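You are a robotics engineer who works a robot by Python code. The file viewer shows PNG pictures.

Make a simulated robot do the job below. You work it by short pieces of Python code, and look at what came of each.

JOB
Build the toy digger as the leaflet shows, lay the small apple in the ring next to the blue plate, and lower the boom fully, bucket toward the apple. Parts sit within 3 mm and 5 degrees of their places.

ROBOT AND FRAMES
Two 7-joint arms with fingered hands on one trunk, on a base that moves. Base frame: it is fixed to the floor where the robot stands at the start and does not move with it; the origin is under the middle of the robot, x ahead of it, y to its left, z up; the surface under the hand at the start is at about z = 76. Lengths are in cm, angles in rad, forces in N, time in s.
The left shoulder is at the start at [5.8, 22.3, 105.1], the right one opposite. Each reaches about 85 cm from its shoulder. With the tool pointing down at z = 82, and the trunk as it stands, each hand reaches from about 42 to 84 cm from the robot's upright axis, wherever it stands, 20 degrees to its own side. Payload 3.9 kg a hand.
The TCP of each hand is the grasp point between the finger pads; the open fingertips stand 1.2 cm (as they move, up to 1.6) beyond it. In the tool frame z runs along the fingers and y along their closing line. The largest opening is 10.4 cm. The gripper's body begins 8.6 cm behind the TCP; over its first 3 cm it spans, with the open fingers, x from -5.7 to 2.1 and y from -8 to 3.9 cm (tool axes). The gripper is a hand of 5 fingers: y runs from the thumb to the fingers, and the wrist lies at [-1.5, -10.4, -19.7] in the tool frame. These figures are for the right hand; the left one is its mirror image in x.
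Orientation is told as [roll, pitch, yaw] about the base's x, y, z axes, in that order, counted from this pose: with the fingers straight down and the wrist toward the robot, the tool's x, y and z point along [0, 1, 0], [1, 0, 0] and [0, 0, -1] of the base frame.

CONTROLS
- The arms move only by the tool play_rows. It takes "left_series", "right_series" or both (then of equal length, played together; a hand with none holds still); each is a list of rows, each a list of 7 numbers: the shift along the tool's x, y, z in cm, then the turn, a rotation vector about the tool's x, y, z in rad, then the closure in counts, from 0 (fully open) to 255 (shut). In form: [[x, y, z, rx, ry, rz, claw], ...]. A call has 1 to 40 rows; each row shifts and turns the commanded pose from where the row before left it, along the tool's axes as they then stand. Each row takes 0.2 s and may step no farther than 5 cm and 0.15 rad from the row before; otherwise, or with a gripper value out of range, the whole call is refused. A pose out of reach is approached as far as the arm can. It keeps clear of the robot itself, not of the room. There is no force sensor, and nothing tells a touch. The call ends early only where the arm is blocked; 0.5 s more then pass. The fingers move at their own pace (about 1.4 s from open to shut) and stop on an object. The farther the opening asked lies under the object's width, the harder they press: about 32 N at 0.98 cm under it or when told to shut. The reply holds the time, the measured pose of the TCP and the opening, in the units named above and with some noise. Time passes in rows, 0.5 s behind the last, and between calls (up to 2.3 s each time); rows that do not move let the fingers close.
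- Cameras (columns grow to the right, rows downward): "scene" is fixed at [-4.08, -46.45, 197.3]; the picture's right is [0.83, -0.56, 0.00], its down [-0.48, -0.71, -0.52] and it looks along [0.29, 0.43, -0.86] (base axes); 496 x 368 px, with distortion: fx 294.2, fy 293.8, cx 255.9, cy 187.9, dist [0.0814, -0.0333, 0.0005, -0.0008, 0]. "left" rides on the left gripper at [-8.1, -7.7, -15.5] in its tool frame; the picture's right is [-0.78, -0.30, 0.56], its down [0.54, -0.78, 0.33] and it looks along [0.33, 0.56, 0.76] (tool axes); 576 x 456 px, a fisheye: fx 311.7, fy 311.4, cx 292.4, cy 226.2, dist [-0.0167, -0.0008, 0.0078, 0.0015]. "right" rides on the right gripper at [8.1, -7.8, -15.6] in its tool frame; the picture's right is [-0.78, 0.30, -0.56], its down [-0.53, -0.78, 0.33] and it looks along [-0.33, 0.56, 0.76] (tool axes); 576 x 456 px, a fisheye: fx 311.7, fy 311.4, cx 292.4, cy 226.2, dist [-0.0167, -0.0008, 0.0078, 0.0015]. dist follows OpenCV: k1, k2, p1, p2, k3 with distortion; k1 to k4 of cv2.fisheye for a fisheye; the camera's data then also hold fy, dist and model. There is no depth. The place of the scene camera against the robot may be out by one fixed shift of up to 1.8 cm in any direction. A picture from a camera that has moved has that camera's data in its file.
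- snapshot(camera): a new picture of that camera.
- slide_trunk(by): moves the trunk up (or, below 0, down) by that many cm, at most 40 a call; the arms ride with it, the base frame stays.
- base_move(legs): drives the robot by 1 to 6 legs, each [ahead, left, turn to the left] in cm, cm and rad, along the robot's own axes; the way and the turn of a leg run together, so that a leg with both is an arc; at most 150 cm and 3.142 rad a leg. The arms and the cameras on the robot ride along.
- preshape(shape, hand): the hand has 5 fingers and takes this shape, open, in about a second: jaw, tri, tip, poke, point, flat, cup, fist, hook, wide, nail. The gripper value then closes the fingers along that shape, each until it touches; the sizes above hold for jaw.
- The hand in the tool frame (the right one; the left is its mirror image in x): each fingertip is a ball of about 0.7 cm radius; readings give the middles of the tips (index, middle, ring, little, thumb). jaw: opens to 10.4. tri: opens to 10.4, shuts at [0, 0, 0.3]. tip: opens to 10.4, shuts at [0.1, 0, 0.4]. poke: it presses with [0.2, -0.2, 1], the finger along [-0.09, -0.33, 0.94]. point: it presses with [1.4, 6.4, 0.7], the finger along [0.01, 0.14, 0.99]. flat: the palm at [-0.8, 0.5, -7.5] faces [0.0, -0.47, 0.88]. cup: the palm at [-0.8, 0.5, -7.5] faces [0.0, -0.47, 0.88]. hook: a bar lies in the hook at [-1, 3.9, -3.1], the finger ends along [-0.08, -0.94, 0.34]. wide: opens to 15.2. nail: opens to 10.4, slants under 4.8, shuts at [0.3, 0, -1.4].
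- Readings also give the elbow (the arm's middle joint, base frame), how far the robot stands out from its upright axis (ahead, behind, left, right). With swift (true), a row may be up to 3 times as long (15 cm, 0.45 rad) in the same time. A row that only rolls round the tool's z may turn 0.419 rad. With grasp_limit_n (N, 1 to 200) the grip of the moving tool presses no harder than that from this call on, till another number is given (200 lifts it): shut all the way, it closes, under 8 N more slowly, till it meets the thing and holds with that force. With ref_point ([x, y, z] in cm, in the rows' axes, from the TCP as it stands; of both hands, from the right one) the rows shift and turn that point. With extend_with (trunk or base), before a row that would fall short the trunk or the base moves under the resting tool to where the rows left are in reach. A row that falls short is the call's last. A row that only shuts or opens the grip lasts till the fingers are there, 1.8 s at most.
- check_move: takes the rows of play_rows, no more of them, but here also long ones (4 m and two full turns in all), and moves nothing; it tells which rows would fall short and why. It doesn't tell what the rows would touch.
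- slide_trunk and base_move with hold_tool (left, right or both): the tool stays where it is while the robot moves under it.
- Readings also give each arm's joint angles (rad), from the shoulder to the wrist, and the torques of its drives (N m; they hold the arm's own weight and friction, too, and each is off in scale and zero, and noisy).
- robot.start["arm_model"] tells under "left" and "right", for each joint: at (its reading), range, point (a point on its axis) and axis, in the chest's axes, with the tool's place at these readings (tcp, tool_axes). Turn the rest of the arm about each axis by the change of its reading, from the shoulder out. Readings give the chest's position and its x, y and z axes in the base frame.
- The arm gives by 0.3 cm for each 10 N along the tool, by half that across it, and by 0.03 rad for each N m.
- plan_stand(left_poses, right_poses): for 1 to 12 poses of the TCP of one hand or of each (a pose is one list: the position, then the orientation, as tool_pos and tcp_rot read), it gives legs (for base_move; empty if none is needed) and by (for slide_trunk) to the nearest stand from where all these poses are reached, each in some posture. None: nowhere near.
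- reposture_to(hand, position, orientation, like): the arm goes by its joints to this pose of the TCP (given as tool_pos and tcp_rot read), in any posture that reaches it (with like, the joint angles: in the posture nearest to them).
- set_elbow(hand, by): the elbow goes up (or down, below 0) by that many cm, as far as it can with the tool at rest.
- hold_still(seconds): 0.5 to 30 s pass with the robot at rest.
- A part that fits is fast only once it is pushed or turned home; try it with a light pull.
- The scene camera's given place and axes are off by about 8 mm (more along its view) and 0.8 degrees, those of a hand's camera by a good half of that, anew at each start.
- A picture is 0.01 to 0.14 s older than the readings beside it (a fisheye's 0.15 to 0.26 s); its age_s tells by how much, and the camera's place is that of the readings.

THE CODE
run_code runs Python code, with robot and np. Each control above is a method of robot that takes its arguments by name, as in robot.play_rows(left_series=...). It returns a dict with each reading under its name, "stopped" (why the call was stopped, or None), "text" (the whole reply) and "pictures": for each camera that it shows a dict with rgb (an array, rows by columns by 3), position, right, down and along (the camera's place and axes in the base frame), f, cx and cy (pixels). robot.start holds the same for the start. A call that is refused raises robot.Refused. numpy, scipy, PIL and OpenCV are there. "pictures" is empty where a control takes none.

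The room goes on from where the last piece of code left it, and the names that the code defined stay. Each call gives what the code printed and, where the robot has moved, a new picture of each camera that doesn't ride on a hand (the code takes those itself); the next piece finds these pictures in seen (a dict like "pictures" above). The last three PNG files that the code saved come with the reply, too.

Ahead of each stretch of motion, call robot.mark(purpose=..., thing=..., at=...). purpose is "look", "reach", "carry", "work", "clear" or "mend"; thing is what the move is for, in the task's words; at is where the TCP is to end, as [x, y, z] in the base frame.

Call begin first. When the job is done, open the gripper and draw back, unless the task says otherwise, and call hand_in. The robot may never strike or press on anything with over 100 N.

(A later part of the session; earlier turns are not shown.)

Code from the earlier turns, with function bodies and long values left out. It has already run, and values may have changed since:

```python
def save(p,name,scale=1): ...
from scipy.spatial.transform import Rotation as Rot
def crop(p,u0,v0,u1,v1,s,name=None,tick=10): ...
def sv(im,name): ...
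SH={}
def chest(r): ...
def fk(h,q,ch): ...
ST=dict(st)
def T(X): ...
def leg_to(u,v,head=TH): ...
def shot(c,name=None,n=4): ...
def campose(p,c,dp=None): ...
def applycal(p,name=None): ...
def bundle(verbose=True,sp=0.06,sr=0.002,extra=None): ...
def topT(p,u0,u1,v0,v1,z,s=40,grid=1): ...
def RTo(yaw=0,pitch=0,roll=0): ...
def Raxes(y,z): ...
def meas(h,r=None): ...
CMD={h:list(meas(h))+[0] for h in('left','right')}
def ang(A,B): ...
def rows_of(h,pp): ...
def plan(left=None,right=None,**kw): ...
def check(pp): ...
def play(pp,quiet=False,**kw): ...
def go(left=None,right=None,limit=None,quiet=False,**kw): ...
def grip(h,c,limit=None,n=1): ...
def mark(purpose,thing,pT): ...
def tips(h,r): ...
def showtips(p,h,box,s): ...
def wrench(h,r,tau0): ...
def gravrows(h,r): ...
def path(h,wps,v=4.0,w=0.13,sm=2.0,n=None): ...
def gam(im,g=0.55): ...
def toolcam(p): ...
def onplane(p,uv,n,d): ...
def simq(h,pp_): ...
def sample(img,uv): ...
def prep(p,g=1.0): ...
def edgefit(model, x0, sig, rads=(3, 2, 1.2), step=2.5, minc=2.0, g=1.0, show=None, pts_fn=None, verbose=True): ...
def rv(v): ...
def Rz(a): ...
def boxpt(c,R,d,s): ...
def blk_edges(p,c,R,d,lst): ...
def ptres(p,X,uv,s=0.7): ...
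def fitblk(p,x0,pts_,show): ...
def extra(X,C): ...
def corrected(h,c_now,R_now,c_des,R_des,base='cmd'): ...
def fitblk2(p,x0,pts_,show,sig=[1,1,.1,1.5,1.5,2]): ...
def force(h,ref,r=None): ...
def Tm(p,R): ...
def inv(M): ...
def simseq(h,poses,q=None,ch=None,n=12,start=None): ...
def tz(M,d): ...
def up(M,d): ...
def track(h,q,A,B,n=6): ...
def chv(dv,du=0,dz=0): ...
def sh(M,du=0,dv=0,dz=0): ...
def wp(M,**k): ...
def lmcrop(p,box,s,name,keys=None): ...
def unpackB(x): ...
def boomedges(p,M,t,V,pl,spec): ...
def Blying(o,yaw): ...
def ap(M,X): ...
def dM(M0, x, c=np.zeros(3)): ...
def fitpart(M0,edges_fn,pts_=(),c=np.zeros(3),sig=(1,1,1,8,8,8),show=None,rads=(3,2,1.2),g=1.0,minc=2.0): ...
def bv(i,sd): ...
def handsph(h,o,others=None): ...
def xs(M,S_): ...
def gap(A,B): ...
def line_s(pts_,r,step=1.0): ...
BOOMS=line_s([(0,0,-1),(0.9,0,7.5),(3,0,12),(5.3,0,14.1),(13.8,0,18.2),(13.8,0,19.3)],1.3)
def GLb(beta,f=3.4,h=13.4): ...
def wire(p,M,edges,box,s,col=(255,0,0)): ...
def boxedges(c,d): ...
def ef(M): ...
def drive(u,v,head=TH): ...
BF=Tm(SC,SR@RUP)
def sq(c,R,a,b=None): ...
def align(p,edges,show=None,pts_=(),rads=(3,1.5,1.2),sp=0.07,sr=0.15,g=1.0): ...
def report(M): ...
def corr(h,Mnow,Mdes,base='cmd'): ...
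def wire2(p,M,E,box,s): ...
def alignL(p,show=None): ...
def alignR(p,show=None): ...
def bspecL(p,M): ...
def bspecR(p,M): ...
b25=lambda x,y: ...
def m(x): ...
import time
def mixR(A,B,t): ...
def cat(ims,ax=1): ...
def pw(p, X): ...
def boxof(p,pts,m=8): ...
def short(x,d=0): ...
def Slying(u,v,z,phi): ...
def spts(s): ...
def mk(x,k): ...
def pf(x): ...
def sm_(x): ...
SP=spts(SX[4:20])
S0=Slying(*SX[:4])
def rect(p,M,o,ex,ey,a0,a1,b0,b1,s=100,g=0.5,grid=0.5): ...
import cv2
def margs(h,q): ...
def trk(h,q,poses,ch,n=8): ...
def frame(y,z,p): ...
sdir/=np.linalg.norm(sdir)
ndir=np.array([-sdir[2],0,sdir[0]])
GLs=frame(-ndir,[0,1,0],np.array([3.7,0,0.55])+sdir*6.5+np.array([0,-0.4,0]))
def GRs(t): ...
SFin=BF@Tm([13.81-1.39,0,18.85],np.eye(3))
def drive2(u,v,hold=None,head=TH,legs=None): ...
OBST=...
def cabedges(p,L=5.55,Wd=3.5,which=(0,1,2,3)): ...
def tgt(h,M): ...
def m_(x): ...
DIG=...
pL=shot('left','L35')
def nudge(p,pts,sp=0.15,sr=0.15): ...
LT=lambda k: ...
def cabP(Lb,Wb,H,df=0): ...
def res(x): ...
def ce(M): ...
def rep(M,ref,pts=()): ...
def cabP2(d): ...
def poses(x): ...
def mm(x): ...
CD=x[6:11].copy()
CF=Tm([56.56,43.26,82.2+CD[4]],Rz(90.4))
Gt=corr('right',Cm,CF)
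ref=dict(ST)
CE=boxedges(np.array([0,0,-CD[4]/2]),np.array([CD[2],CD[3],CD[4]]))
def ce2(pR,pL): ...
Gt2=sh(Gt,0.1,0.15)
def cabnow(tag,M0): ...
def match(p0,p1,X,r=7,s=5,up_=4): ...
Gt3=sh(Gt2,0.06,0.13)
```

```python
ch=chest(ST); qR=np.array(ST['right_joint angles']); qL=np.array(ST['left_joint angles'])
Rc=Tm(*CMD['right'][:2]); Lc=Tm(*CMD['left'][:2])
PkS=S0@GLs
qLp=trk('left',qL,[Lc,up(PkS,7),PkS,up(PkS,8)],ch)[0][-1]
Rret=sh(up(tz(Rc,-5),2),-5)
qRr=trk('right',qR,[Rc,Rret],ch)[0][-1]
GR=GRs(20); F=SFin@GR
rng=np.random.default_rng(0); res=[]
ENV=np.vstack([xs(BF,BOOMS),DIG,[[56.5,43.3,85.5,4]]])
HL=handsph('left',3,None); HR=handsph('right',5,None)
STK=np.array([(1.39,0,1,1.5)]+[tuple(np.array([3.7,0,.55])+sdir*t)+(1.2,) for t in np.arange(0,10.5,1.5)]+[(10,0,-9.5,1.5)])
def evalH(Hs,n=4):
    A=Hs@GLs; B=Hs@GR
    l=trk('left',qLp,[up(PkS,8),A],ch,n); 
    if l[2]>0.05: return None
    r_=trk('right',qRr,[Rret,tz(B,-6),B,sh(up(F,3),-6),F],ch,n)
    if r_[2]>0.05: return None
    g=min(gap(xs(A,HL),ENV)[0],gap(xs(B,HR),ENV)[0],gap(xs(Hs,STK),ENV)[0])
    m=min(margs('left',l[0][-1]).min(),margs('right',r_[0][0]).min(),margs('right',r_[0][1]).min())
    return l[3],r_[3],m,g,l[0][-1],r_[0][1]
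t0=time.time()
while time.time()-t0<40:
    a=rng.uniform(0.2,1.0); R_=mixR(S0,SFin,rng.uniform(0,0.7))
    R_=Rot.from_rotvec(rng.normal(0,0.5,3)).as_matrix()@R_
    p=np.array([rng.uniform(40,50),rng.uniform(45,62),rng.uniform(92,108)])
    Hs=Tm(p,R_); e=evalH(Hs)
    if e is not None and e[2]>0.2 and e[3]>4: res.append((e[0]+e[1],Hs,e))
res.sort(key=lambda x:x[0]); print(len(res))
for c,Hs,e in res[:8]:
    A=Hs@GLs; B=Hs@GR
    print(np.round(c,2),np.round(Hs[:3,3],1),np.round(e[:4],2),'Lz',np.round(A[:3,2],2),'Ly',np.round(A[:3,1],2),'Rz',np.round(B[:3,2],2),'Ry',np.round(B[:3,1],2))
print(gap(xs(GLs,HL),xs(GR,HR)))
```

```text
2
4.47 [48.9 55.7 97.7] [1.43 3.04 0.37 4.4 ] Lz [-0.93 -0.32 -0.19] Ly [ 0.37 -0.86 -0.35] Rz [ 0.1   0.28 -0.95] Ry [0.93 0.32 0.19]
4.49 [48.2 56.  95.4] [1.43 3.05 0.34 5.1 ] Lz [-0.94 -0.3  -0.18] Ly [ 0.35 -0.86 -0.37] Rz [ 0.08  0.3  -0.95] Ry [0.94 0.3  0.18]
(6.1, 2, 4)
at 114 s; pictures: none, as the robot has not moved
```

```python
t0=time.time(); n=0
qRf=trk('right',qRr,[Rret,sh(up(F,3),-10),F],ch,8); print(qRf); qRf=qRf[0][-1]
print(time.time()-t0)
res=[]
for yaw in (0,20,40,60):          # turn of the stick about the vertical from its final heading
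  for roll in (30,50,70,90):      # roll about f that brings its right side up
    for pit in (-30,0,30):
        R_=Rz(90.4+yaw)@Rot.from_euler('x',-roll,degrees=True).as_matrix()@Rot.from_euler('y',pit,degrees=True).as_matrix()
        Hs=Tm([46,54,98],R_); A=Hs@GLs; B=Hs@GR
        l=trk('left',qLp,[up(PkS,8),A],ch,3); r_=trk('right',qRf,[F,B],ch,3); r2_=trk('right',qRr,[Rret,tz(B,-6)],ch,4)
        m=(margs('left',l[0][-1]).min(),margs('right',r_[0][0]).min())
        res.append((l[3]+r_[3]+r2_[3],yaw,roll,pit,np.round([l[2],r_[2],r2_[2]],2),np.round(m,2),np.round(A[:3,2],2),np.round(B[:3,2],2),np.round(B[:3,1],2)))
res.sort(key=lambda x:x[0])
for x in res[:30]: print(np.round(x[0],2),*x[1:])
print(time.time()-t0)
```

```text
([array([ 2.41181251,  0.52196623, -1.66128528,  1.76847664, -1.49752775,  1.21720735, -1.70454994]), array([ 2.26116904,  0.41265352, -1.70711116,  1.44134572, -1.53424551,  1.11859233, -1.93094477])], np.float64(0.2531468604535041), np.float64(6.1408152264522306e-06), np.float64(2.2185738362631917))
0.06255793571472168
3.92 0 30 0 [0.   0.01 0.06] [0.21 0.03] [-0.87 -0.01 -0.5 ] [ 0.47  0.35 -0.81] [0.87 0.01 0.5 ]
4.0 20 30 0 [0.   0.   0.08] [0.56 0.06] [-0.81 -0.3  -0.5 ] [ 0.32  0.48 -0.81] [0.81 0.3  0.5 ]
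4.18 20 30 30 [0. 0. 0.] [0.48 0.08] [-0.81 -0.3  -0.5 ] [ 0.52  0.01 -0.85] [0.81 0.3  0.5 ]
4.2 40 70 -30 [0.   0.   1.11] [0.34 0.26] [-0.26 -0.22 -0.94] [-0.04  0.97 -0.22] [0.26 0.22 0.94]
4.23 40 30 0 [0.   0.   0.07] [0.73 0.23] [-0.66 -0.56 -0.5 ] [ 0.14  0.56 -0.81] [0.66 0.56 0.5 ]
4.27 60 70 0 [0.   0.   1.04] [0.34 0.03] [-0.17 -0.3  -0.94] [ 0.14  0.94 -0.32] [0.17 0.3  0.94]
4.27 20 30 -30 [0.   0.   0.09] [0.38 0.24] [-0.81 -0.3  -0.5 ] [ 0.03  0.83 -0.56] [0.81 0.3  0.5 ]
4.44 20 70 -30 [0.   0.   0.82] [0.48 0.03] [-0.32 -0.12 -0.94] [ 0.3   0.93 -0.22] [0.32 0.12 0.94]
4.48 0 50 30 [0. 0. 0.] [0.2  0.06] [-0.64 -0.   -0.77] [ 0.76 -0.17 -0.63] [0.64 0.   0.77]
4.52 0 30 -30 [0.   0.01 0.15] [0.17 0.03] [-0.87 -0.01 -0.5 ] [ 0.32  0.77 -0.56] [0.87 0.01 0.5 ]
4.54 40 30 30 [0.   0.   0.08] [0.56 0.04] [-0.66 -0.56 -0.5 ] [ 0.49  0.19 -0.85] [0.66 0.56 0.5 ]
4.61 40 70 0 [0.   0.   0.73] [0.53 0.05] [-0.26 -0.22 -0.94] [ 0.45  0.83 -0.32] [0.26 0.22 0.94]
4.63 60 30 30 [0.  0.  0.1] [0.58 0.14] [-0.43 -0.75 -0.5 ] [ 0.39  0.34 -0.85] [0.43 0.75 0.5 ]
4.64 0 30 30 [0.01 0.   0.  ] [0.03 0.24] [-0.87 -0.01 -0.5 ] [ 0.49 -0.17 -0.85] [0.87 0.01 0.5 ]
4.66 60 70 30 [0.   0.   0.64] [0.5  0.08] [-0.17 -0.3  -0.94] [ 0.61  0.72 -0.34] [0.17 0.3  0.94]
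4.71 20 50 30 [0.   0.06 0.17] [0.59 0.03] [-0.6  -0.22 -0.77] [ 0.77  0.1  -0.63] [0.6  0.22 0.77]
4.71 40 90 -30 [0.   0.   1.18] [0.17 0.03] [-0. -0. -1.] [-0.01  1.   -0.  ] [0. 0. 1.]
4.97 0 70 30 [0.   0.09 0.12] [0.43 0.03] [-0.34 -0.   -0.94] [ 0.93 -0.17 -0.34] [0.34 0.   0.94]
4.98 0 70 -30 [0.   0.   0.54] [0.56 0.04] [-0.34 -0.   -0.94] [ 0.6   0.77 -0.22] [0.34 0.   0.94]
5.0 60 90 0 [0.   0.   1.06] [0.31 0.03] [-0. -0. -1.] [ 0.17  0.99 -0.  ] [0. 0. 1.]
5.03 20 70 30 [0.   0.07 0.2 ] [0.7  0.03] [-0.32 -0.12 -0.94] [ 0.93  0.16 -0.34] [0.32 0.12 0.94]
5.21 0 50 0 [0.   0.1  0.25] [0.41 0.03] [-0.64 -0.   -0.77] [ 0.72  0.35 -0.6 ] [0.64 0.   0.77]
5.29 0 90 0 [0.   0.36 0.44] [0.8  0.03] [-0. -0. -1.] [ 0.94  0.35 -0.  ] [0. 0. 1.]
5.3 20 90 -30 [0.   0.   0.93] [0.38 0.03] [-0. -0. -1.] [ 0.34  0.94 -0.  ] [0. 0. 1.]
5.3 0 70 0 [0.   0.13 0.26] [0.63 0.03] [-0.34 -0.   -0.94] [ 0.88  0.35 -0.32] [0.34 0.   0.94]
5.35 40 70 30 [0.   0.22 0.36] [0.8  0.03] [-0.26 -0.22 -0.94] [ 0.82  0.47 -0.34] [0.26 0.22 0.94]
5.35 20 90 30 [0.   0.35 0.41] [0.81 0.03] [-0. -0. -1.] [ 0.98  0.18 -0.  ] [0. 0. 1.]
5.37 40 90 0 [0.  0.  0.8] [0.42 0.03] [-0. -0. -1.] [ 0.49  0.87 -0.  ] [0. 0. 1.]
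5.39 60 90 -30 [0.   0.   1.42] [0.03 0.45] [-0. -0. -1.] [-0.35  0.94 -0.  ] [0. 0. 1.]
5.4 20 70 0 [0.   0.01 0.45] [0.74 0.03] [-0.32 -0.12 -0.94] [ 0.71  0.63 -0.32] [0.32 0.12 0.94]
12.623662948608398
at 114 s; pictures: none, as the robot has not moved
```

```python
res=[]; t0=time.time()
def Hpose(p,yaw,roll,pit): return Tm(p,Rz(90.4+yaw)@Rot.from_euler('x',-roll,degrees=True).as_matrix()@Rot.from_euler('y',pit,degrees=True).as_matrix())
def arm_s(h,q):
    f=fk(h,q,ch); P=[T(x) for x in f[2]]
    return line_s([P[3],P[5]],4.5,3)
while time.time()-t0<45:
    par=(rng.uniform(25,65),rng.uniform(20,55),rng.uniform(-25,25)); p=[rng.uniform(42,51),rng.uniform(50,66),rng.uniform(93,108)]
    Hs=Hpose(p,*par); A=Hs@GLs; B=Hs@GR
    g=min(gap(xs(A,HL),ENV)[0],gap(xs(B,HR),ENV)[0],gap(xs(Hs,STK),ENV)[0])
    if g<5: continue
    l=trk('left',qLp,[up(PkS,8),A],ch,3)
    if l[2]>0.01 or l[1]<0.15: continue
    r_=trk('right',qRf,[F,B,tz(B,-6)],ch,2)
    if r_[2]>0.01 or r_[1]<0.15: continue
    r2_=trk('right',qRr,[Rret,tz(B,-6)],ch,4)
    g=min(g,gap(arm_s('left',l[0][-1]),ENV)[0])
    res.append((l[3]+r_[3]+r2_[3],np.round(p,1),np.round(par),np.round([l[1],r_[1],r2_[1],r2_[2]],2),g,np.round(A[:3,2],2),np.round(B[:3,2],2),np.round(B[:3,1],2)))
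res.sort(key=lambda x:x[0]); print(len(res))
for x in res[:25]: print(np.round(x[0],2),*x[1:])
```

```text
152
4.17 [49.4 63.7 98.8] [29. 34.  8.] [0.56 0.21 0.08 0.  ] 6.9 [-0.72 -0.41 -0.56] [ 0.38  0.45 -0.81] [0.72 0.41 0.56]
4.19 [ 45.2  64.9 106.9] [26. 28. 19.] [0.41 0.32 0.2  0.  ] 12.5 [-0.79 -0.39 -0.47] [ 0.41  0.23 -0.88] [0.79 0.39 0.47]
4.19 [47.3 60.6 99.8] [29. 32.  9.] [0.58 0.15 0.04 0.  ] 8.1 [-0.74 -0.41 -0.52] [ 0.36  0.41 -0.84] [0.74 0.41 0.52]
4.2 [ 49.5  61.8 103.7] [28. 34. 21.] [0.49 0.25 0.15 0.  ] 7.3 [-0.72 -0.4  -0.56] [ 0.5   0.26 -0.83] [0.72 0.4  0.56]
4.26 [ 49.   63.6 105.9] [28. 25.  4.] [0.42 0.45 0.17 0.  ] 7.8 [-0.8  -0.43 -0.42] [ 0.22  0.44 -0.87] [0.8  0.43 0.42]
4.27 [ 46.3  58.8 103.3] [28. 32. -3.] [0.55 0.19 0.03 0.02] 8.7 [-0.75 -0.4  -0.53] [ 0.24  0.57 -0.78] [0.75 0.4  0.53]
4.29 [ 49.   60.7 102.6] [27. 23. -1.] [0.46 0.39 0.13 0.  ] 5.4 [-0.82 -0.42 -0.39] [ 0.16  0.48 -0.86] [0.82 0.42 0.39]
4.3 [50.4 62.8 98.8] [35. 27. 14.] [0.51 0.34 0.15 0.  ] 5.8 [-0.73 -0.51 -0.46] [ 0.32  0.34 -0.88] [0.73 0.51 0.46]
4.32 [ 48.4  61.6 107.6] [30. 29. 24.] [0.45 0.34 0.2  0.  ] 7.6 [-0.75 -0.45 -0.49] [ 0.46  0.19 -0.87] [0.75 0.45 0.49]
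4.33 [ 46.8  65.3 105.1] [38. 32.  5.] [0.58 0.35 0.08 0.  ] 10.6 [-0.67 -0.53 -0.52] [ 0.24  0.51 -0.82] [0.67 0.53 0.52]
4.33 [ 46.2  64.5 103.6] [ 25.  32. -17.] [0.36 0.27 0.03 0.01] 8.4 [-0.76 -0.37 -0.53] [ 0.12  0.73 -0.67] [0.76 0.37 0.53]
4.34 [42.9 61.  99.9] [ 26.  22. -10.] [0.54 0.19 0.03 0.01] 10.2 [-0.83 -0.42 -0.37] [ 0.06  0.59 -0.8 ] [0.83 0.42 0.37]
4.35 [49.5 62.4 97.6] [36. 27.  7.] [0.57 0.32 0.1  0.  ] 5.7 [-0.72 -0.53 -0.46] [ 0.23  0.44 -0.87] [0.72 0.53 0.46]
4.35 [ 44.1  59.8 100.9] [29. 25.  9.] [0.53 0.17 0.05 0.  ] 10.5 [-0.79 -0.44 -0.42] [ 0.27  0.37 -0.89] [0.79 0.44 0.42]
4.36 [ 45.5  64.5 104.9] [39. 34.  8.] [0.6  0.25 0.04 0.  ] 11.5 [-0.65 -0.52 -0.56] [ 0.29  0.51 -0.81] [0.65 0.52 0.56]
4.39 [ 44.2  64.8 106.6] [ 28.  28. -18.] [0.34 0.32 0.03 0.  ] 10.9 [-0.77 -0.42 -0.47] [ 0.03  0.72 -0.7 ] [0.77 0.42 0.47]
4.39 [ 47.1  59.  101.1] [32. 31. -2.] [0.64 0.23 0.03 0.02] 7.3 [-0.72 -0.46 -0.52] [ 0.21  0.57 -0.79] [0.72 0.46 0.52]
4.4 [45.9 58.8 97.1] [29. 21. 17.] [0.47 0.2  0.1  0.  ] 8.7 [-0.81 -0.46 -0.36] [ 0.29  0.23 -0.93] [0.81 0.46 0.36]
4.41 [47.1 63.3 93.3] [ 45.  49. -20.] [0.49 0.22 0.03 0.96] 8.0 [-0.46 -0.46 -0.76] [-0.05  0.87 -0.49] [0.46 0.46 0.76]
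4.42 [45.8 63.5 96.3] [37. 30.  9.] [0.58 0.17 0.03 0.01] 9.8 [-0.69 -0.52 -0.5 ] [ 0.27  0.45 -0.85] [0.69 0.52 0.5 ]
4.42 [ 46.5  55.8 106.3] [33. 35. 12.] [0.65 0.16 0.03 0.02] 6.9 [-0.69 -0.45 -0.57] [ 0.4   0.42 -0.82] [0.69 0.45 0.57]
4.43 [ 45.6  63.8 104.2] [31. 22. 17.] [0.4  0.38 0.18 0.  ] 11.0 [-0.79 -0.48 -0.37] [ 0.29  0.24 -0.93] [0.79 0.48 0.37]
4.44 [ 50.5  59.7 106. ] [33. 33. -8.] [0.48 0.44 0.06 0.  ] 5.0 [-0.7  -0.46 -0.55] [ 0.15  0.66 -0.74] [0.7  0.46 0.55]
4.46 [ 46.8  59.2 106. ] [31. 41. -3.] [0.54 0.17 0.03 0.05] 9.1 [-0.65 -0.39 -0.65] [ 0.31  0.65 -0.7 ] [0.65 0.39 0.65]
4.47 [ 45.2  64.3 100.5] [34. 22. 18.] [0.4  0.33 0.16 0.  ] 11.2 [-0.77 -0.52 -0.37] [ 0.29  0.24 -0.93] [0.77 0.52 0.37]
at 114 s; pictures: none, as the robot has not moved
```

```python
Hs=Hpose([46,63,103],35,28,10); HA=Hs@GLs; HB=Hs@GR
Rw=Tm([44,24,104],mixR(Rc,HB,0.75))
mark('clear','cab',Rw[:3,3])
r=go(right=[wp(up(Gt3,0.1),v=0.6)])
r=grip('right',116,n=1)
Rc=Tm(*CMD['right'][:2])
w=[wp(sh(Rc,-0.5,0,2.2),v=1.2),wp(sh(Rc,-5,-1,7)),wp(Tm([46.5,33,100],mixR(Rc,Rw,0.55))),wp(Rw,c=130)]
pp=plan(right=w); check(pp)
ALL=np.vstack([OBST,DIG,xs(BF,BOOMS)])
print([gap(xs(Tm(x[0],x[1]),handsph('right',5.7,None)),ALL)[0] for x in pp['right']])
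```

```text
t 114.7 stopped None base [-6.04, 57.25, 0.123] chest [-4.08, 58.06, 105.33]
right T [56.4  43.13 87.15] rpyT [ 33.1  -0.2 -87.4] open 4.69 q [2.159, 0.323, -2.124, 1.862, -1.892, 1.676, 0.065] elbT [ 36.  27. 117.]
  err [-0.09  0.2  -0.22] [ 0.07  0.37 -0.01] tq [14.9, -0.17, 4.62, -1.7, -0.41, 0.4, -0.2]
t 116.1 stopped None base [-6.04, 57.25, 0.123] chest [-4.06, 58.08, 105.35]
right T [56.41 43.15 87.14] rpyT [ 33.1  -0.1 -87.4] open 5.67 q [2.159, 0.323, -2.122, 1.862, -1.89, 1.676, 0.065] elbT [ 36.  27. 117.]
  err [-0.08  0.22 -0.23] [ 0.18  0.38 -0.01] tq [14.84, -1.04, 4.67, -2.36, -0.5, 0.82, -0.15]
[18] right hand would fall short: row 11, 12, 13, 14, 15, 16, 17, 18 (row 11: joint 4 at its end (1 is at the shoulder); short by 1.6 cm and 0.105 rad; another posture of the arm reaches the last pose; with extend_with the robot looks for a place from which the rows are in reach)
right fingertips at the last pose, as now bent (base frame): [[43.8, 30.8, 105.4], [44.3, 29.3, 104.8], [38.8, 24.4, 107.7], [39.0, 23.0, 107.8], [37.7, 29.0, 101.9]]
[0.7, 1.4, 3.1, 5.6, 7.5, 8.8, 10.2, 9.5, 8.5, 7.5, 6.6, 5.7, 4.9, 4.5, 4.2, 4.1, 4.1, 4.1]
at 116 s; pictures: scene
```

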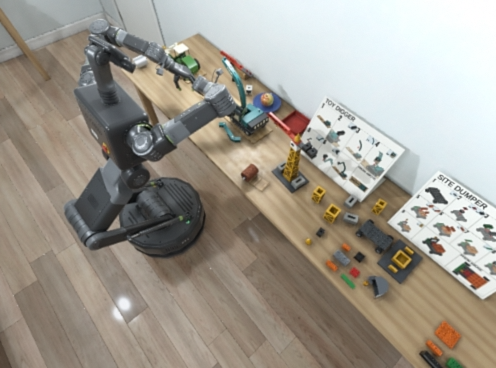

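```python
Rw=Tm([48,34,111],HB[:3,:3])
w=[wp(sh(Rc,-0.5,0,2.2),v=1.2),wp(sh(Rc,-3.5,-1,8)),wp(Tm([51,38,106],mixR(Rc,Rw,0.4))),wp(Rw,c=130)]
pp=plan(right=w); check(pp)
print([gap(xs(Tm(x[0],x[1]),handsph('right',5.7,None)),ALL)[0] for x in pp['right']])
sho=np.array([6.5,35.3,105.3])
print([round(float(np.linalg.norm(x[0]+x[1]@[-1.5,-10.4,-19.7]-sho)),1) for x in pp['right']])
print(gap(xs(Rw,HR),xs(up(PkS,8),HL)), gap(xs(Rw,HR),xs(PkS,HL)))
```

```text
[22] every row is in reach
right fingertips at the last pose, as now bent (base frame): [[45.3, 42.6, 112.3], [46.5, 41.4, 112.1], [43.6, 34.9, 115.5], [44.3, 33.9, 115.8], [41.2, 37.7, 108.9]]
[0.7, 1.4, 3.2, 4.8, 5.9, 6.8, 7.7, 8.7, 9.0, 8.5, 8.4, 8.4, 8.4, 8.5, 8.6, 8.9, 9.2, 9.7, 10.2, 10.8, 11.3, 11.5]
[41.3, 41.1, 40.3, 39.0, 37.2, 35.3, 33.5, 31.9, 30.5, 29.5, 28.8, 28.4, 28.1, 28.3, 28.9, 29.8, 31.0, 32.5, 34.2, 36.0, 37.4, 37.9]
(7.5, 16, 33) (13.8, 16, 33)
at 116 s; pictures: scene
```

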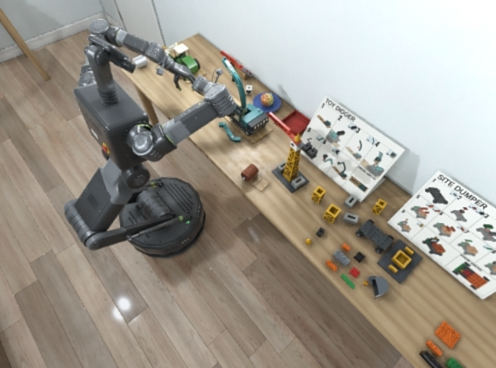

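```python
mark('clear','cab',Rw[:3,3])
r=play(pp)
pL_=shot('left','L41'); pR_=shot('right','R41')
for k in ('position','right','down','along'): pL_[k]=pL[k]
sv(wire(pL_,CF,CE,(300,0,400,85),9),'a.png'); save(pR_,'b.png',2)
```

```text
t 123.2 stopped None base [-6.04, 57.25, 0.123] chest [-4.01, 57.74, 105.18]
right T [ 48.18  34.14 110.84] rpyT [ 10.3 -28.2  35.5] open 5.01 q [1.443, 1.234, -0.541, 1.977, -1.34, 1.138, -2.965] elbT [ 19.   5. 103.]
  err [ 0.18  0.14 -0.16] [ 0.29 -0.02  0.18] tq [8.79, 2.86, 5.39, -0.83, 0.0, -1.07, -0.08]
at 123 s; pictures: scene, a.png, b.png
```

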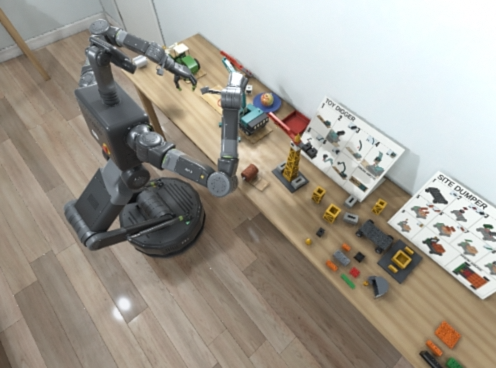

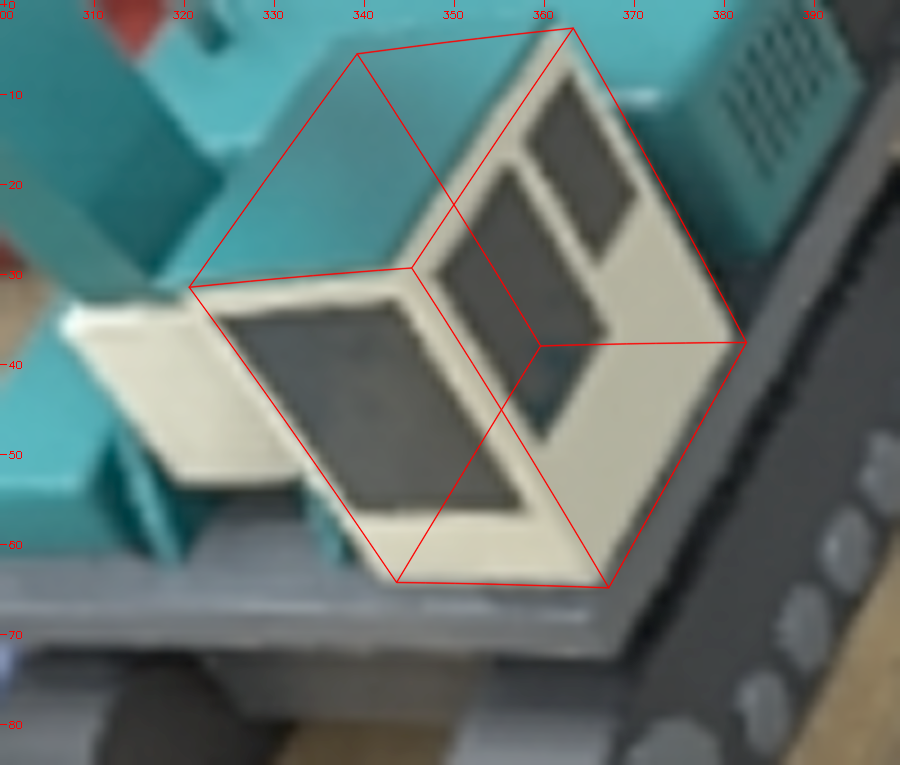

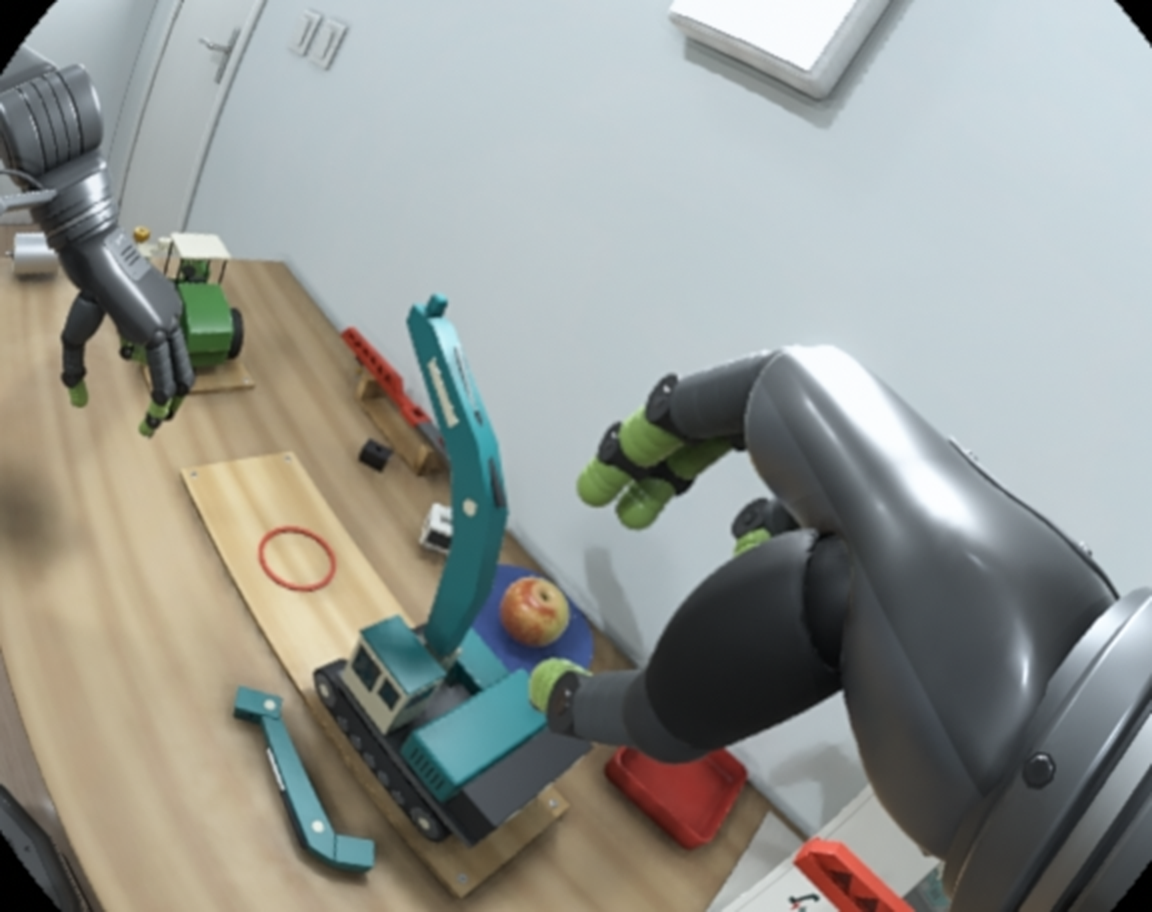

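```python
ML=Tm(*meas('left')[:2])
S_=xs(ML,handsph('left',5.1,None))
im=crop(pR_,0,20,120,240,5); im=np.array(im).copy()
for s in S_:
    uv=pw(pR_,s[:3]); d=np.linalg.norm(s[:3]-T(pR_['position'])); cv2.circle(im,(int((uv[0]+.5)*5),int((uv[1]-20+.5)*5)),int(s[3]/d*311*5),(255,0,0),1)
sv(im,'a.png')
print(np.round(handsph('left',3.4,None),1))
```

```text
[[ -0.6   2.4   0.4   0.8]
 [ -0.6   3.6  -1.4   0.8]
 [ -0.6   4.6  -3.2   0.9]
 [ -0.6   3.4  -5.2   1. ]
 [  1.1   2.4   0.4   0.8]
 [  1.1   3.6  -1.4   0.8]
 [  1.1   4.6  -3.2   0.9]
 [  1.1   3.4  -5.2   1. ]
 [  2.8   2.4   0.    0.8]
 [  2.8   3.6  -1.8   0.8]
 [  2.8   4.6  -3.6   0.9]
 [  2.8   3.4  -5.4   1. ]
 [  4.3   2.4  -1.3   0.8]
 [  4.3   3.6  -3.1   0.8]
 [  4.3   4.6  -4.9   0.9]
 [  4.3   3.4  -6.1   1. ]
 [ -0.   -2.4   0.3   0.9]
 [ -0.   -3.3  -1.5   1. ]
 [ -0.   -3.6  -3.8   1.3]
 [ -0.   -3.7  -6.3   1.8]
 [ -0.   -3.6  -9.    2. ]
 [ -0.    1.7  -8.3   2.2]
 [ -0.   -0.7 -10.5   2.2]
 [ -0.   -3.  -12.3   2.2]
 [  1.8   1.7  -8.3   2.2]
 [  1.8  -0.7 -10.5   2.2]
 [  1.8  -3.  -12.3   2.2]
 [  3.6   1.7  -8.3   2.2]
 [  3.6  -0.7 -10.5   2.2]
 [  3.6  -3.  -12.3   2.2]
 [  1.5  -5.5 -13.5   3.3]
 [  1.5  -7.5 -16.    3.6]
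 [  1.5 -10.4 -19.7   5. ]
 [ -8.8  -8.8 -17.    2.4]
 [ -5.   -8.2 -16.5   1. ]]
at 123 s; pictures: a.png
```

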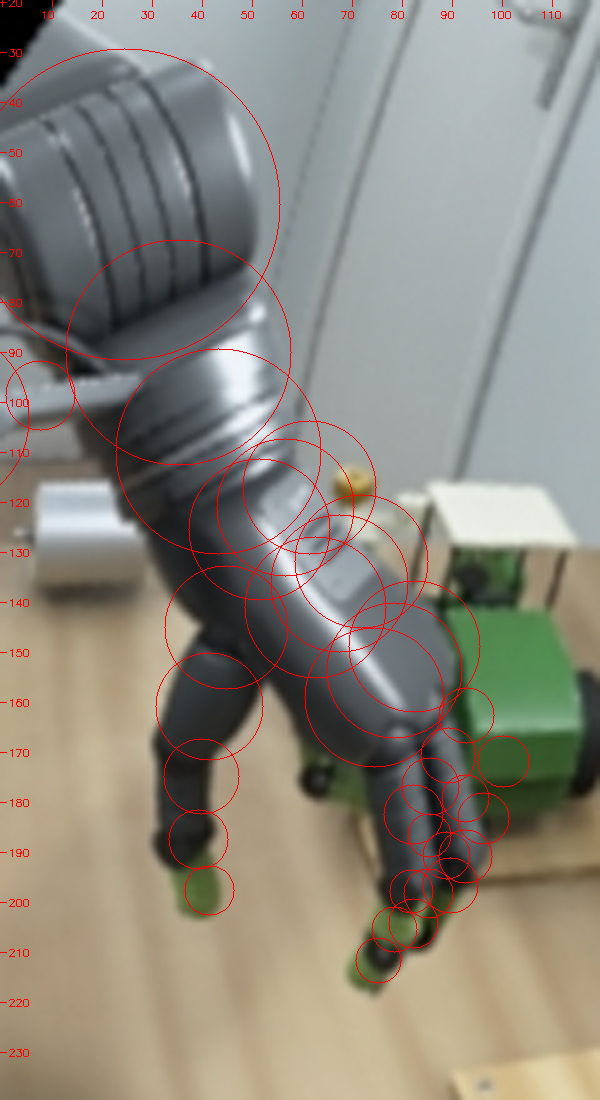

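```python
t=np.radians(6)
zt=np.array([0,1.,0])*np.cos(t)-ndir*np.sin(t)
GLs=frame(-ndir,zt,np.array([3.7,0,0.55])+sdir*5.7+ndir*0.12)
S0b=sh(S0,0,0,-0.05)
PkS=S0b@GLs; PkS[2,3]=77.1; GLs=inv(S0b)@PkS
print(np.round(PkS,2))
Lc=Tm(*CMD['left'][:2])
w=[wp(Tm([45.5,50,86],mixR(Lc,PkS,0.8)),c=176),wp(sh(PkS,-0.3,0,3.2),c=176,v=3)]
pp=plan(left=w); check(pp)
BOXS=[((54.7,30.7,75.7),(67,48.8,82.2)),((54.7,40.4,82),(58.4,46.1,88.1)),((54.9,30.7,82),(67,39.1,85.9)),((53.7,27,75.7),(68,75,76.6))]
def boxgap(S_,boxes=BOXS):
    return round(float(min((np.linalg.norm(np.maximum(np.maximum(np.array(a)-S_[:,:3],S_[:,:3]-np.array(b)),0),axis=1)-S_[:,3]).min() for a,b in boxes)),2)
HLt=np.delete(handsph('left',3.2,None),[8,9,10,12,13,14],0)
print([boxgap(xs(Tm(x[0],x[1]),HLt)) for x in pp['left']],boxgap(xs(PkS,HLt)))
mark('reach','stick',PkS[:3,3])
r=play(pp)
pL=shot('left','L42'); save(pL,'a.png',2)
SW=[]
for sd in 'rl':
    for e in ['A B','B C','C D','D A','c K','K S','d U','E F','F G','G H','H E']:
        a,b=e.split(); SW.append((SP[a+sd],SP[b+sd]))
for a in 'ABCDKEFGH': SW.append((SP[a+'r'],SP[a+'l']))
b=boxof(pL,[ap(S0b,e[0]) for e in SW],25); sv(wire(pL,S0b,SW,b,4),'b.png')
```

```text
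[[ 0.21  0.97  0.1  48.89]
 [ 0.98 -0.21 -0.02 42.64]
 [ 0.    0.1  -0.99 77.1 ]
 [ 0.    0.    0.    1.  ]]
[11] every row is in reach
left fingertips at the last pose, as now bent (base frame): [[46.2, 47.3, 80.4], [46.4, 49.0, 80.4], [42.0, 51.0, 85.8], [42.0, 52.3, 86.5], [39.7, 48.7, 79.8]]
[12.57, 12.2, 11.7, 11.21, 8.7, 6.03, 4.12, 2.71, 1.76, 1.12, 0.88] 0.58
t 126.6 stopped None base [-6.04, 57.25, 0.123] chest [-3.99, 57.73, 105.25]
left T [48.72 42.77 80.44] rpyT [ -0.5  -5.9 -12.2] open 3.29 q [1.693, -0.031, -1.693, 1.686, 0.75, -1.44, 1.611] elbT [ 39.  77. 103.]
  err [0.13 0.14 0.14] [-0.42  0.19  0.05] tq [14.25, -0.54, 6.23, 0.49, -0.83, -0.15, 0.08]
at 127 s; pictures: scene, a.png, b.png
```

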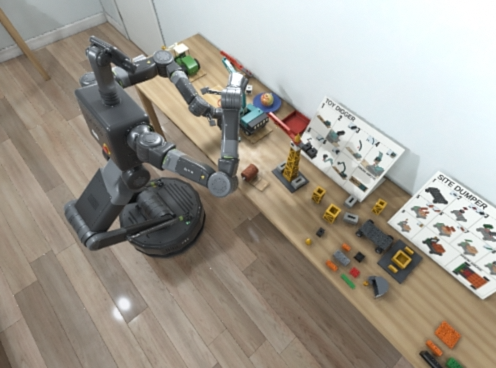

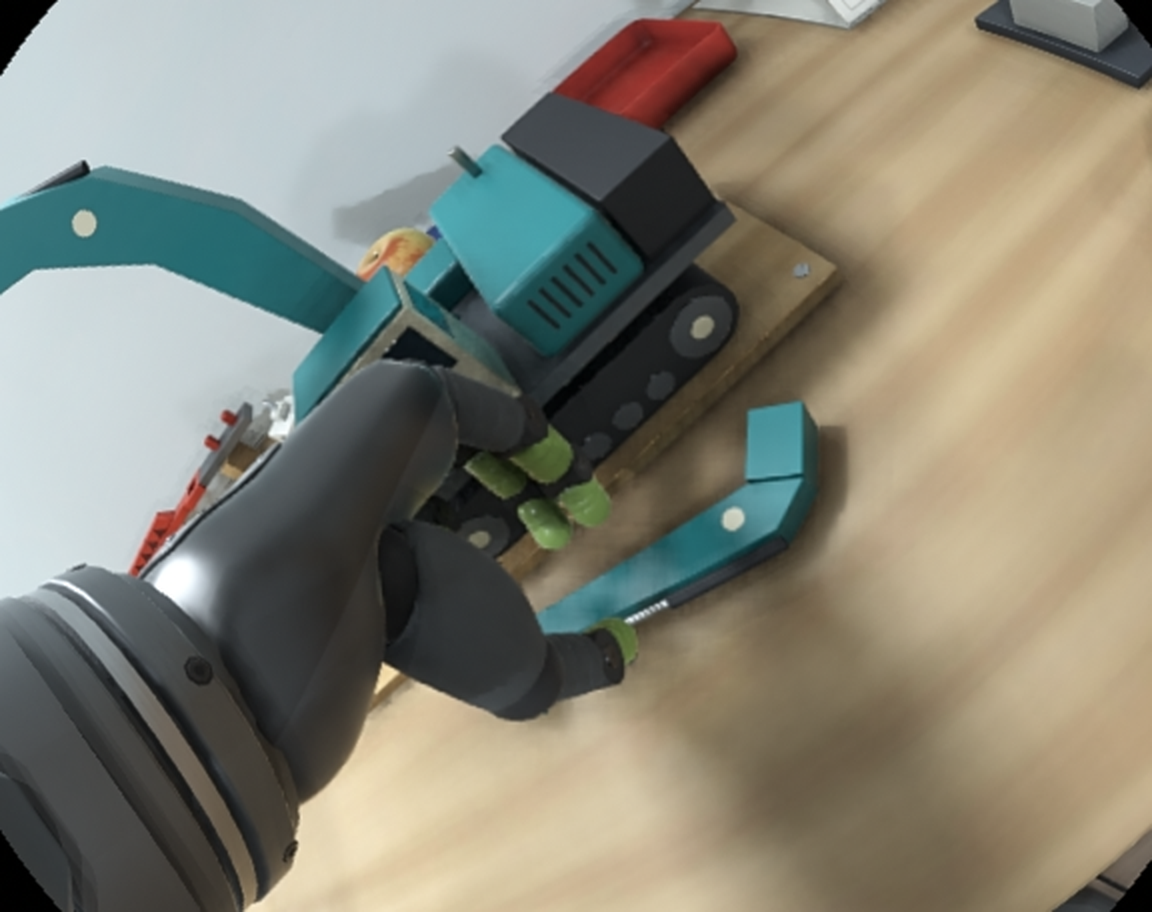

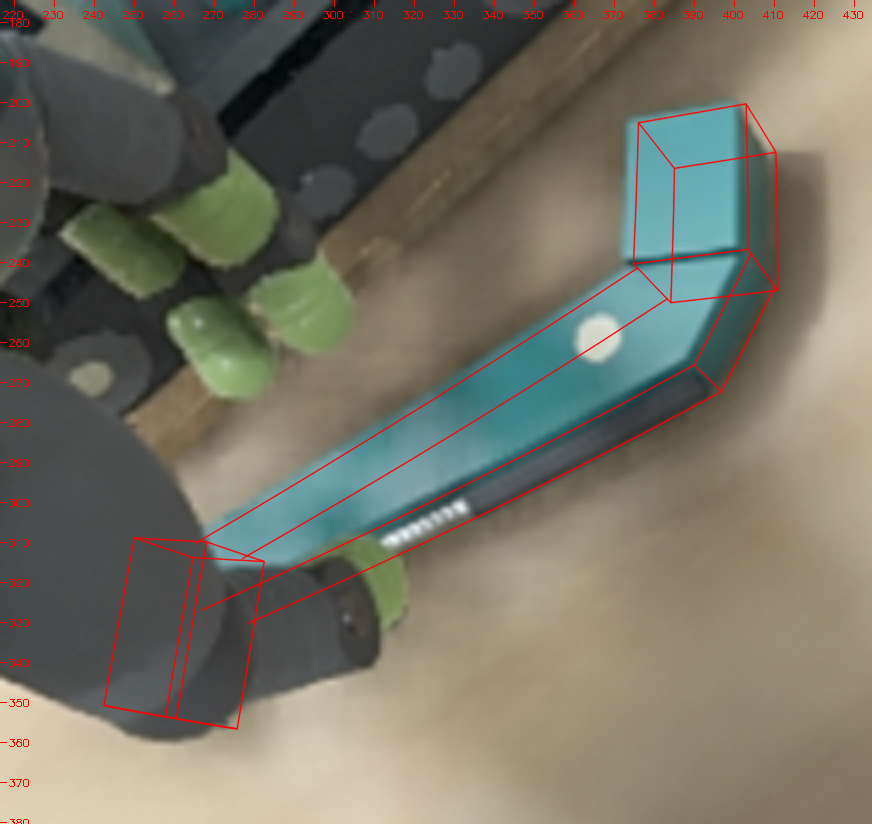

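```python
G=tgt('left',sh(PkS,0.08,0.08,0.03))
ref=dict(ST)
r=go(left=[wp(up(G,1.8),v=1.0),wp(G,v=0.7)])
force('left',ref)
pL=shot('left','L43'); sv(wire(pL,S0b,SW,(200,150,440,380),4),'b.png')
```

```text
t 128.3 stopped None base [-6.04, 57.25, 0.123] chest [-3.95, 57.82, 105.16]
left T [48.87 42.7  77.43] rpyT [ -0.6  -5.8 -12.2] open 3.34 q [1.504, -0.026, -1.604, 1.653, 0.586, -1.489, 1.506] elbT [39. 78. 97.]
  err [0.03 0.12 0.44] [-0.58  0.29  0.09] tq [12.04, -1.03, 4.57, 0.48, -0.37, -0.23, -0.02]
F(table) [-1.9  1.3  5.1] M [-0.3  -0.2  -0.09] at(tool) [-4.6  4.2 -2. ]
at 128 s; pictures: scene, b.png
```

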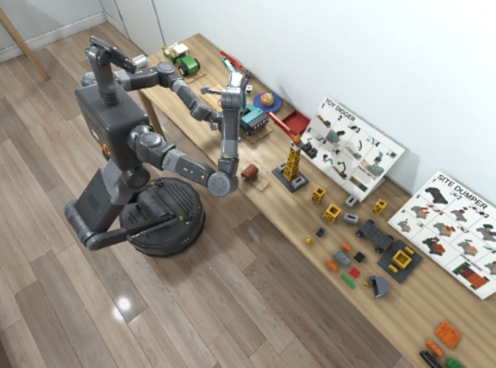

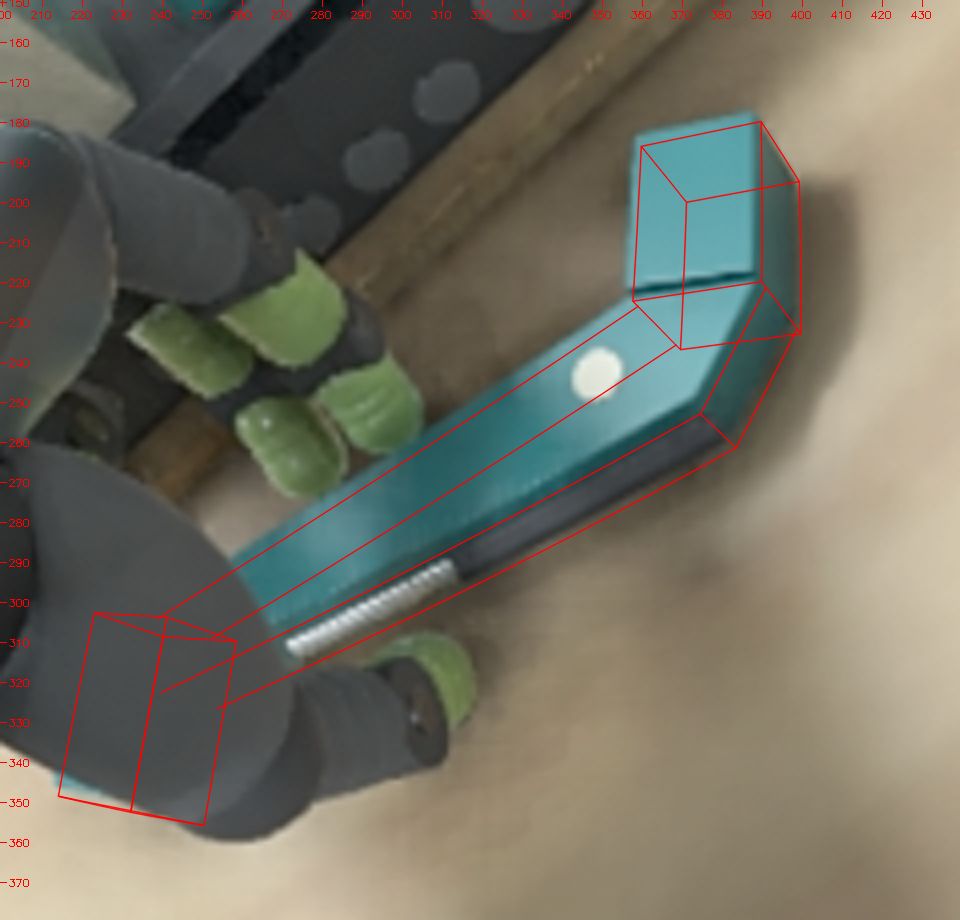

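```python
Lc=Tm(*CMD['left'][:2])
piv=np.array([0,-2.4,0.3]); 
D=Tm(piv,np.eye(3))@Tm([0,0,0],Rot.from_euler('x',3.2,degrees=True).as_matrix())@Tm(-piv,np.eye(3))
G2=up(Lc@D,0.12); print(np.round(G2,2))
assert G2[2,2]<Lc[2,2]
r=go(left=[wp(G2,c=190,t=0.4)])
r=grip('left',245,limit=16,n=4)
force('left',ref)
print(ST['left_fingertips'])
pL=shot('left','L44'); sv(wire(pL,S0b,SW,(200,150,440,380),4),'b.png')
```

```text
[[ 0.21  0.98  0.05 48.86]
 [ 0.98 -0.21 -0.01 42.57]
 [ 0.    0.05 -1.   76.98]
 [ 0.    0.    0.    1.  ]]
t 129.4 stopped None base [-6.04, 57.25, 0.123] chest [-4.09, 57.62, 105.2]
left T [49.04 42.79 77.25] rpyT [ -0.3  -2.7 -12. ] open 2.5 q [1.504, -0.035, -1.581, 1.618, 0.642, -1.491, 1.471] elbT [39. 77. 97.]
  err [0.18 0.22 0.27] [-0.26  0.17  0.25] tq [13.49, -2.24, 5.54, 1.95, -0.54, -0.1, 0.13]
t 130.6 stopped None base [-6.04, 57.25, 0.123] chest [-4.11, 57.62, 105.2]
left T [49.   42.79 77.24] rpyT [ -0.4  -2.5 -11.8] open 2.05 q [1.503, -0.035, -1.581, 1.618, 0.642, -1.491, 1.473] elbT [39. 77. 97.]
  err [0.14 0.21 0.26] [-0.32  0.41  0.48] tq [13.88, -1.32, 5.67, 1.65, -0.73, -0.14, 0.13]
F(table) [ 1.  -1.8  0.8] M [0.33 0.25 0.06] at(tool) [  2.6  -6.3 -17.4]
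[[-0.94, 1.67, 0.4], [0.89, 1.59, 0.37], [2.45, -0.46, -6.45], [3.67, -0.51, -6.95], [-0.1, -1.61, 0.18]]
at 131 s; pictures: scene, b.png
```

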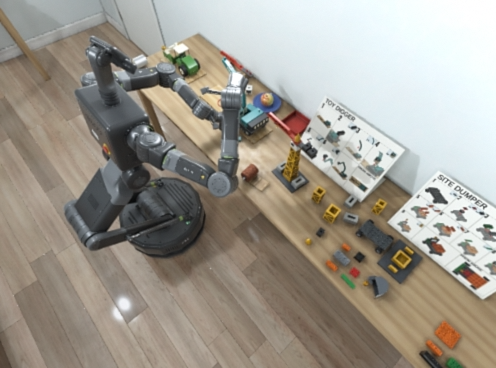

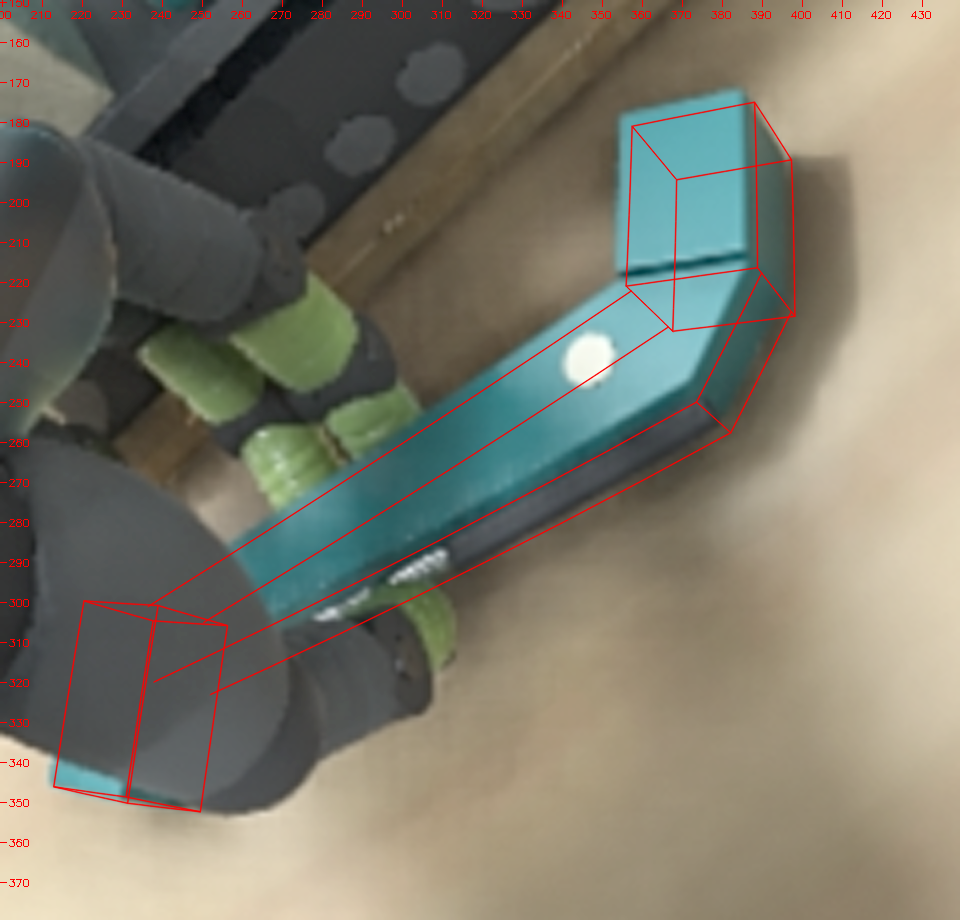

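```python
def se(p,spec,P=SP):
    def f(M): return [(p,ap(M,P[a]),ap(M,P[b]),t0,t1) for a,b,t0,t1 in spec]
    return f
specL=[('Ar','Br',.1,.9),('Ar','Dr',.1,.9),('Bl','Cl',.1,.9),('Br','Cr',.1,.9),('dr','Ur',.05,.35),('Kr','Sr',.05,.45),('cr','Kr',.15,.85),('cl','Kl',.15,.85)]
Sa=fitpart(S0b,se(pL,specL),c=np.array([5,0,-3.]),sig=(.4,.4,.2,2,2,2),rads=(4,2,1.2))
ML=Tm(*meas('left')[:2]); GL1=inv(Sa)@ML
Lc=Tm(*CMD['left'][:2])
mark('carry','stick',(SFin@GR)[:3,3])
r=go(left=[wp(sh(Lc,-0.1,0,1.5),v=0.8),wp(sh(Lc,-1.5,1,5),v=1.8)])
pL=shot('left','L45'); ML=Tm(*meas('left')[:2])
sv(wire(pL,ML@inv(GL1),SW,(200,150,440,380),4),'b.png'); print(ST['left_fingertips'])
```

```text
x [ 0.146 -0.024  0.109 -0.566  1.71   0.511] 
sd [0.062 0.014 0.092 0.603 0.537 0.51 ] 
edges [(9, -0.03, 0.17), (12, 0.06, 0.16), (12, 0.03, 0.15), (12, 0.06, 0.1), (19, -0.05, 0.18), (27, 0.19, 0.3), (10, -0.06, 0.09), (9, -0.16, 0.21)]
t 132.5 stopped None base [-6.04, 57.25, 0.123] chest [-4.08, 57.62, 105.2]
left T [47.44 43.67 82.14] rpyT [ -0.4  -2.5 -11.9] open 2.16 q [1.564, -0.012, -1.499, 1.724, 0.712, -1.606, 1.468] elbT [39. 78. 99.]
  err [0.07 0.1  0.16] [-0.32  0.41  0.42] tq [14.94, -2.2, 6.57, 1.16, -0.73, -0.15, 0.08]
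[[-0.69, 1.74, 0.27], [0.89, 1.59, 0.37], [2.53, -0.43, -6.5], [3.67, -0.51, -6.95], [-0.16, -1.38, 0.22]]
at 132 s; pictures: scene, b.png
```

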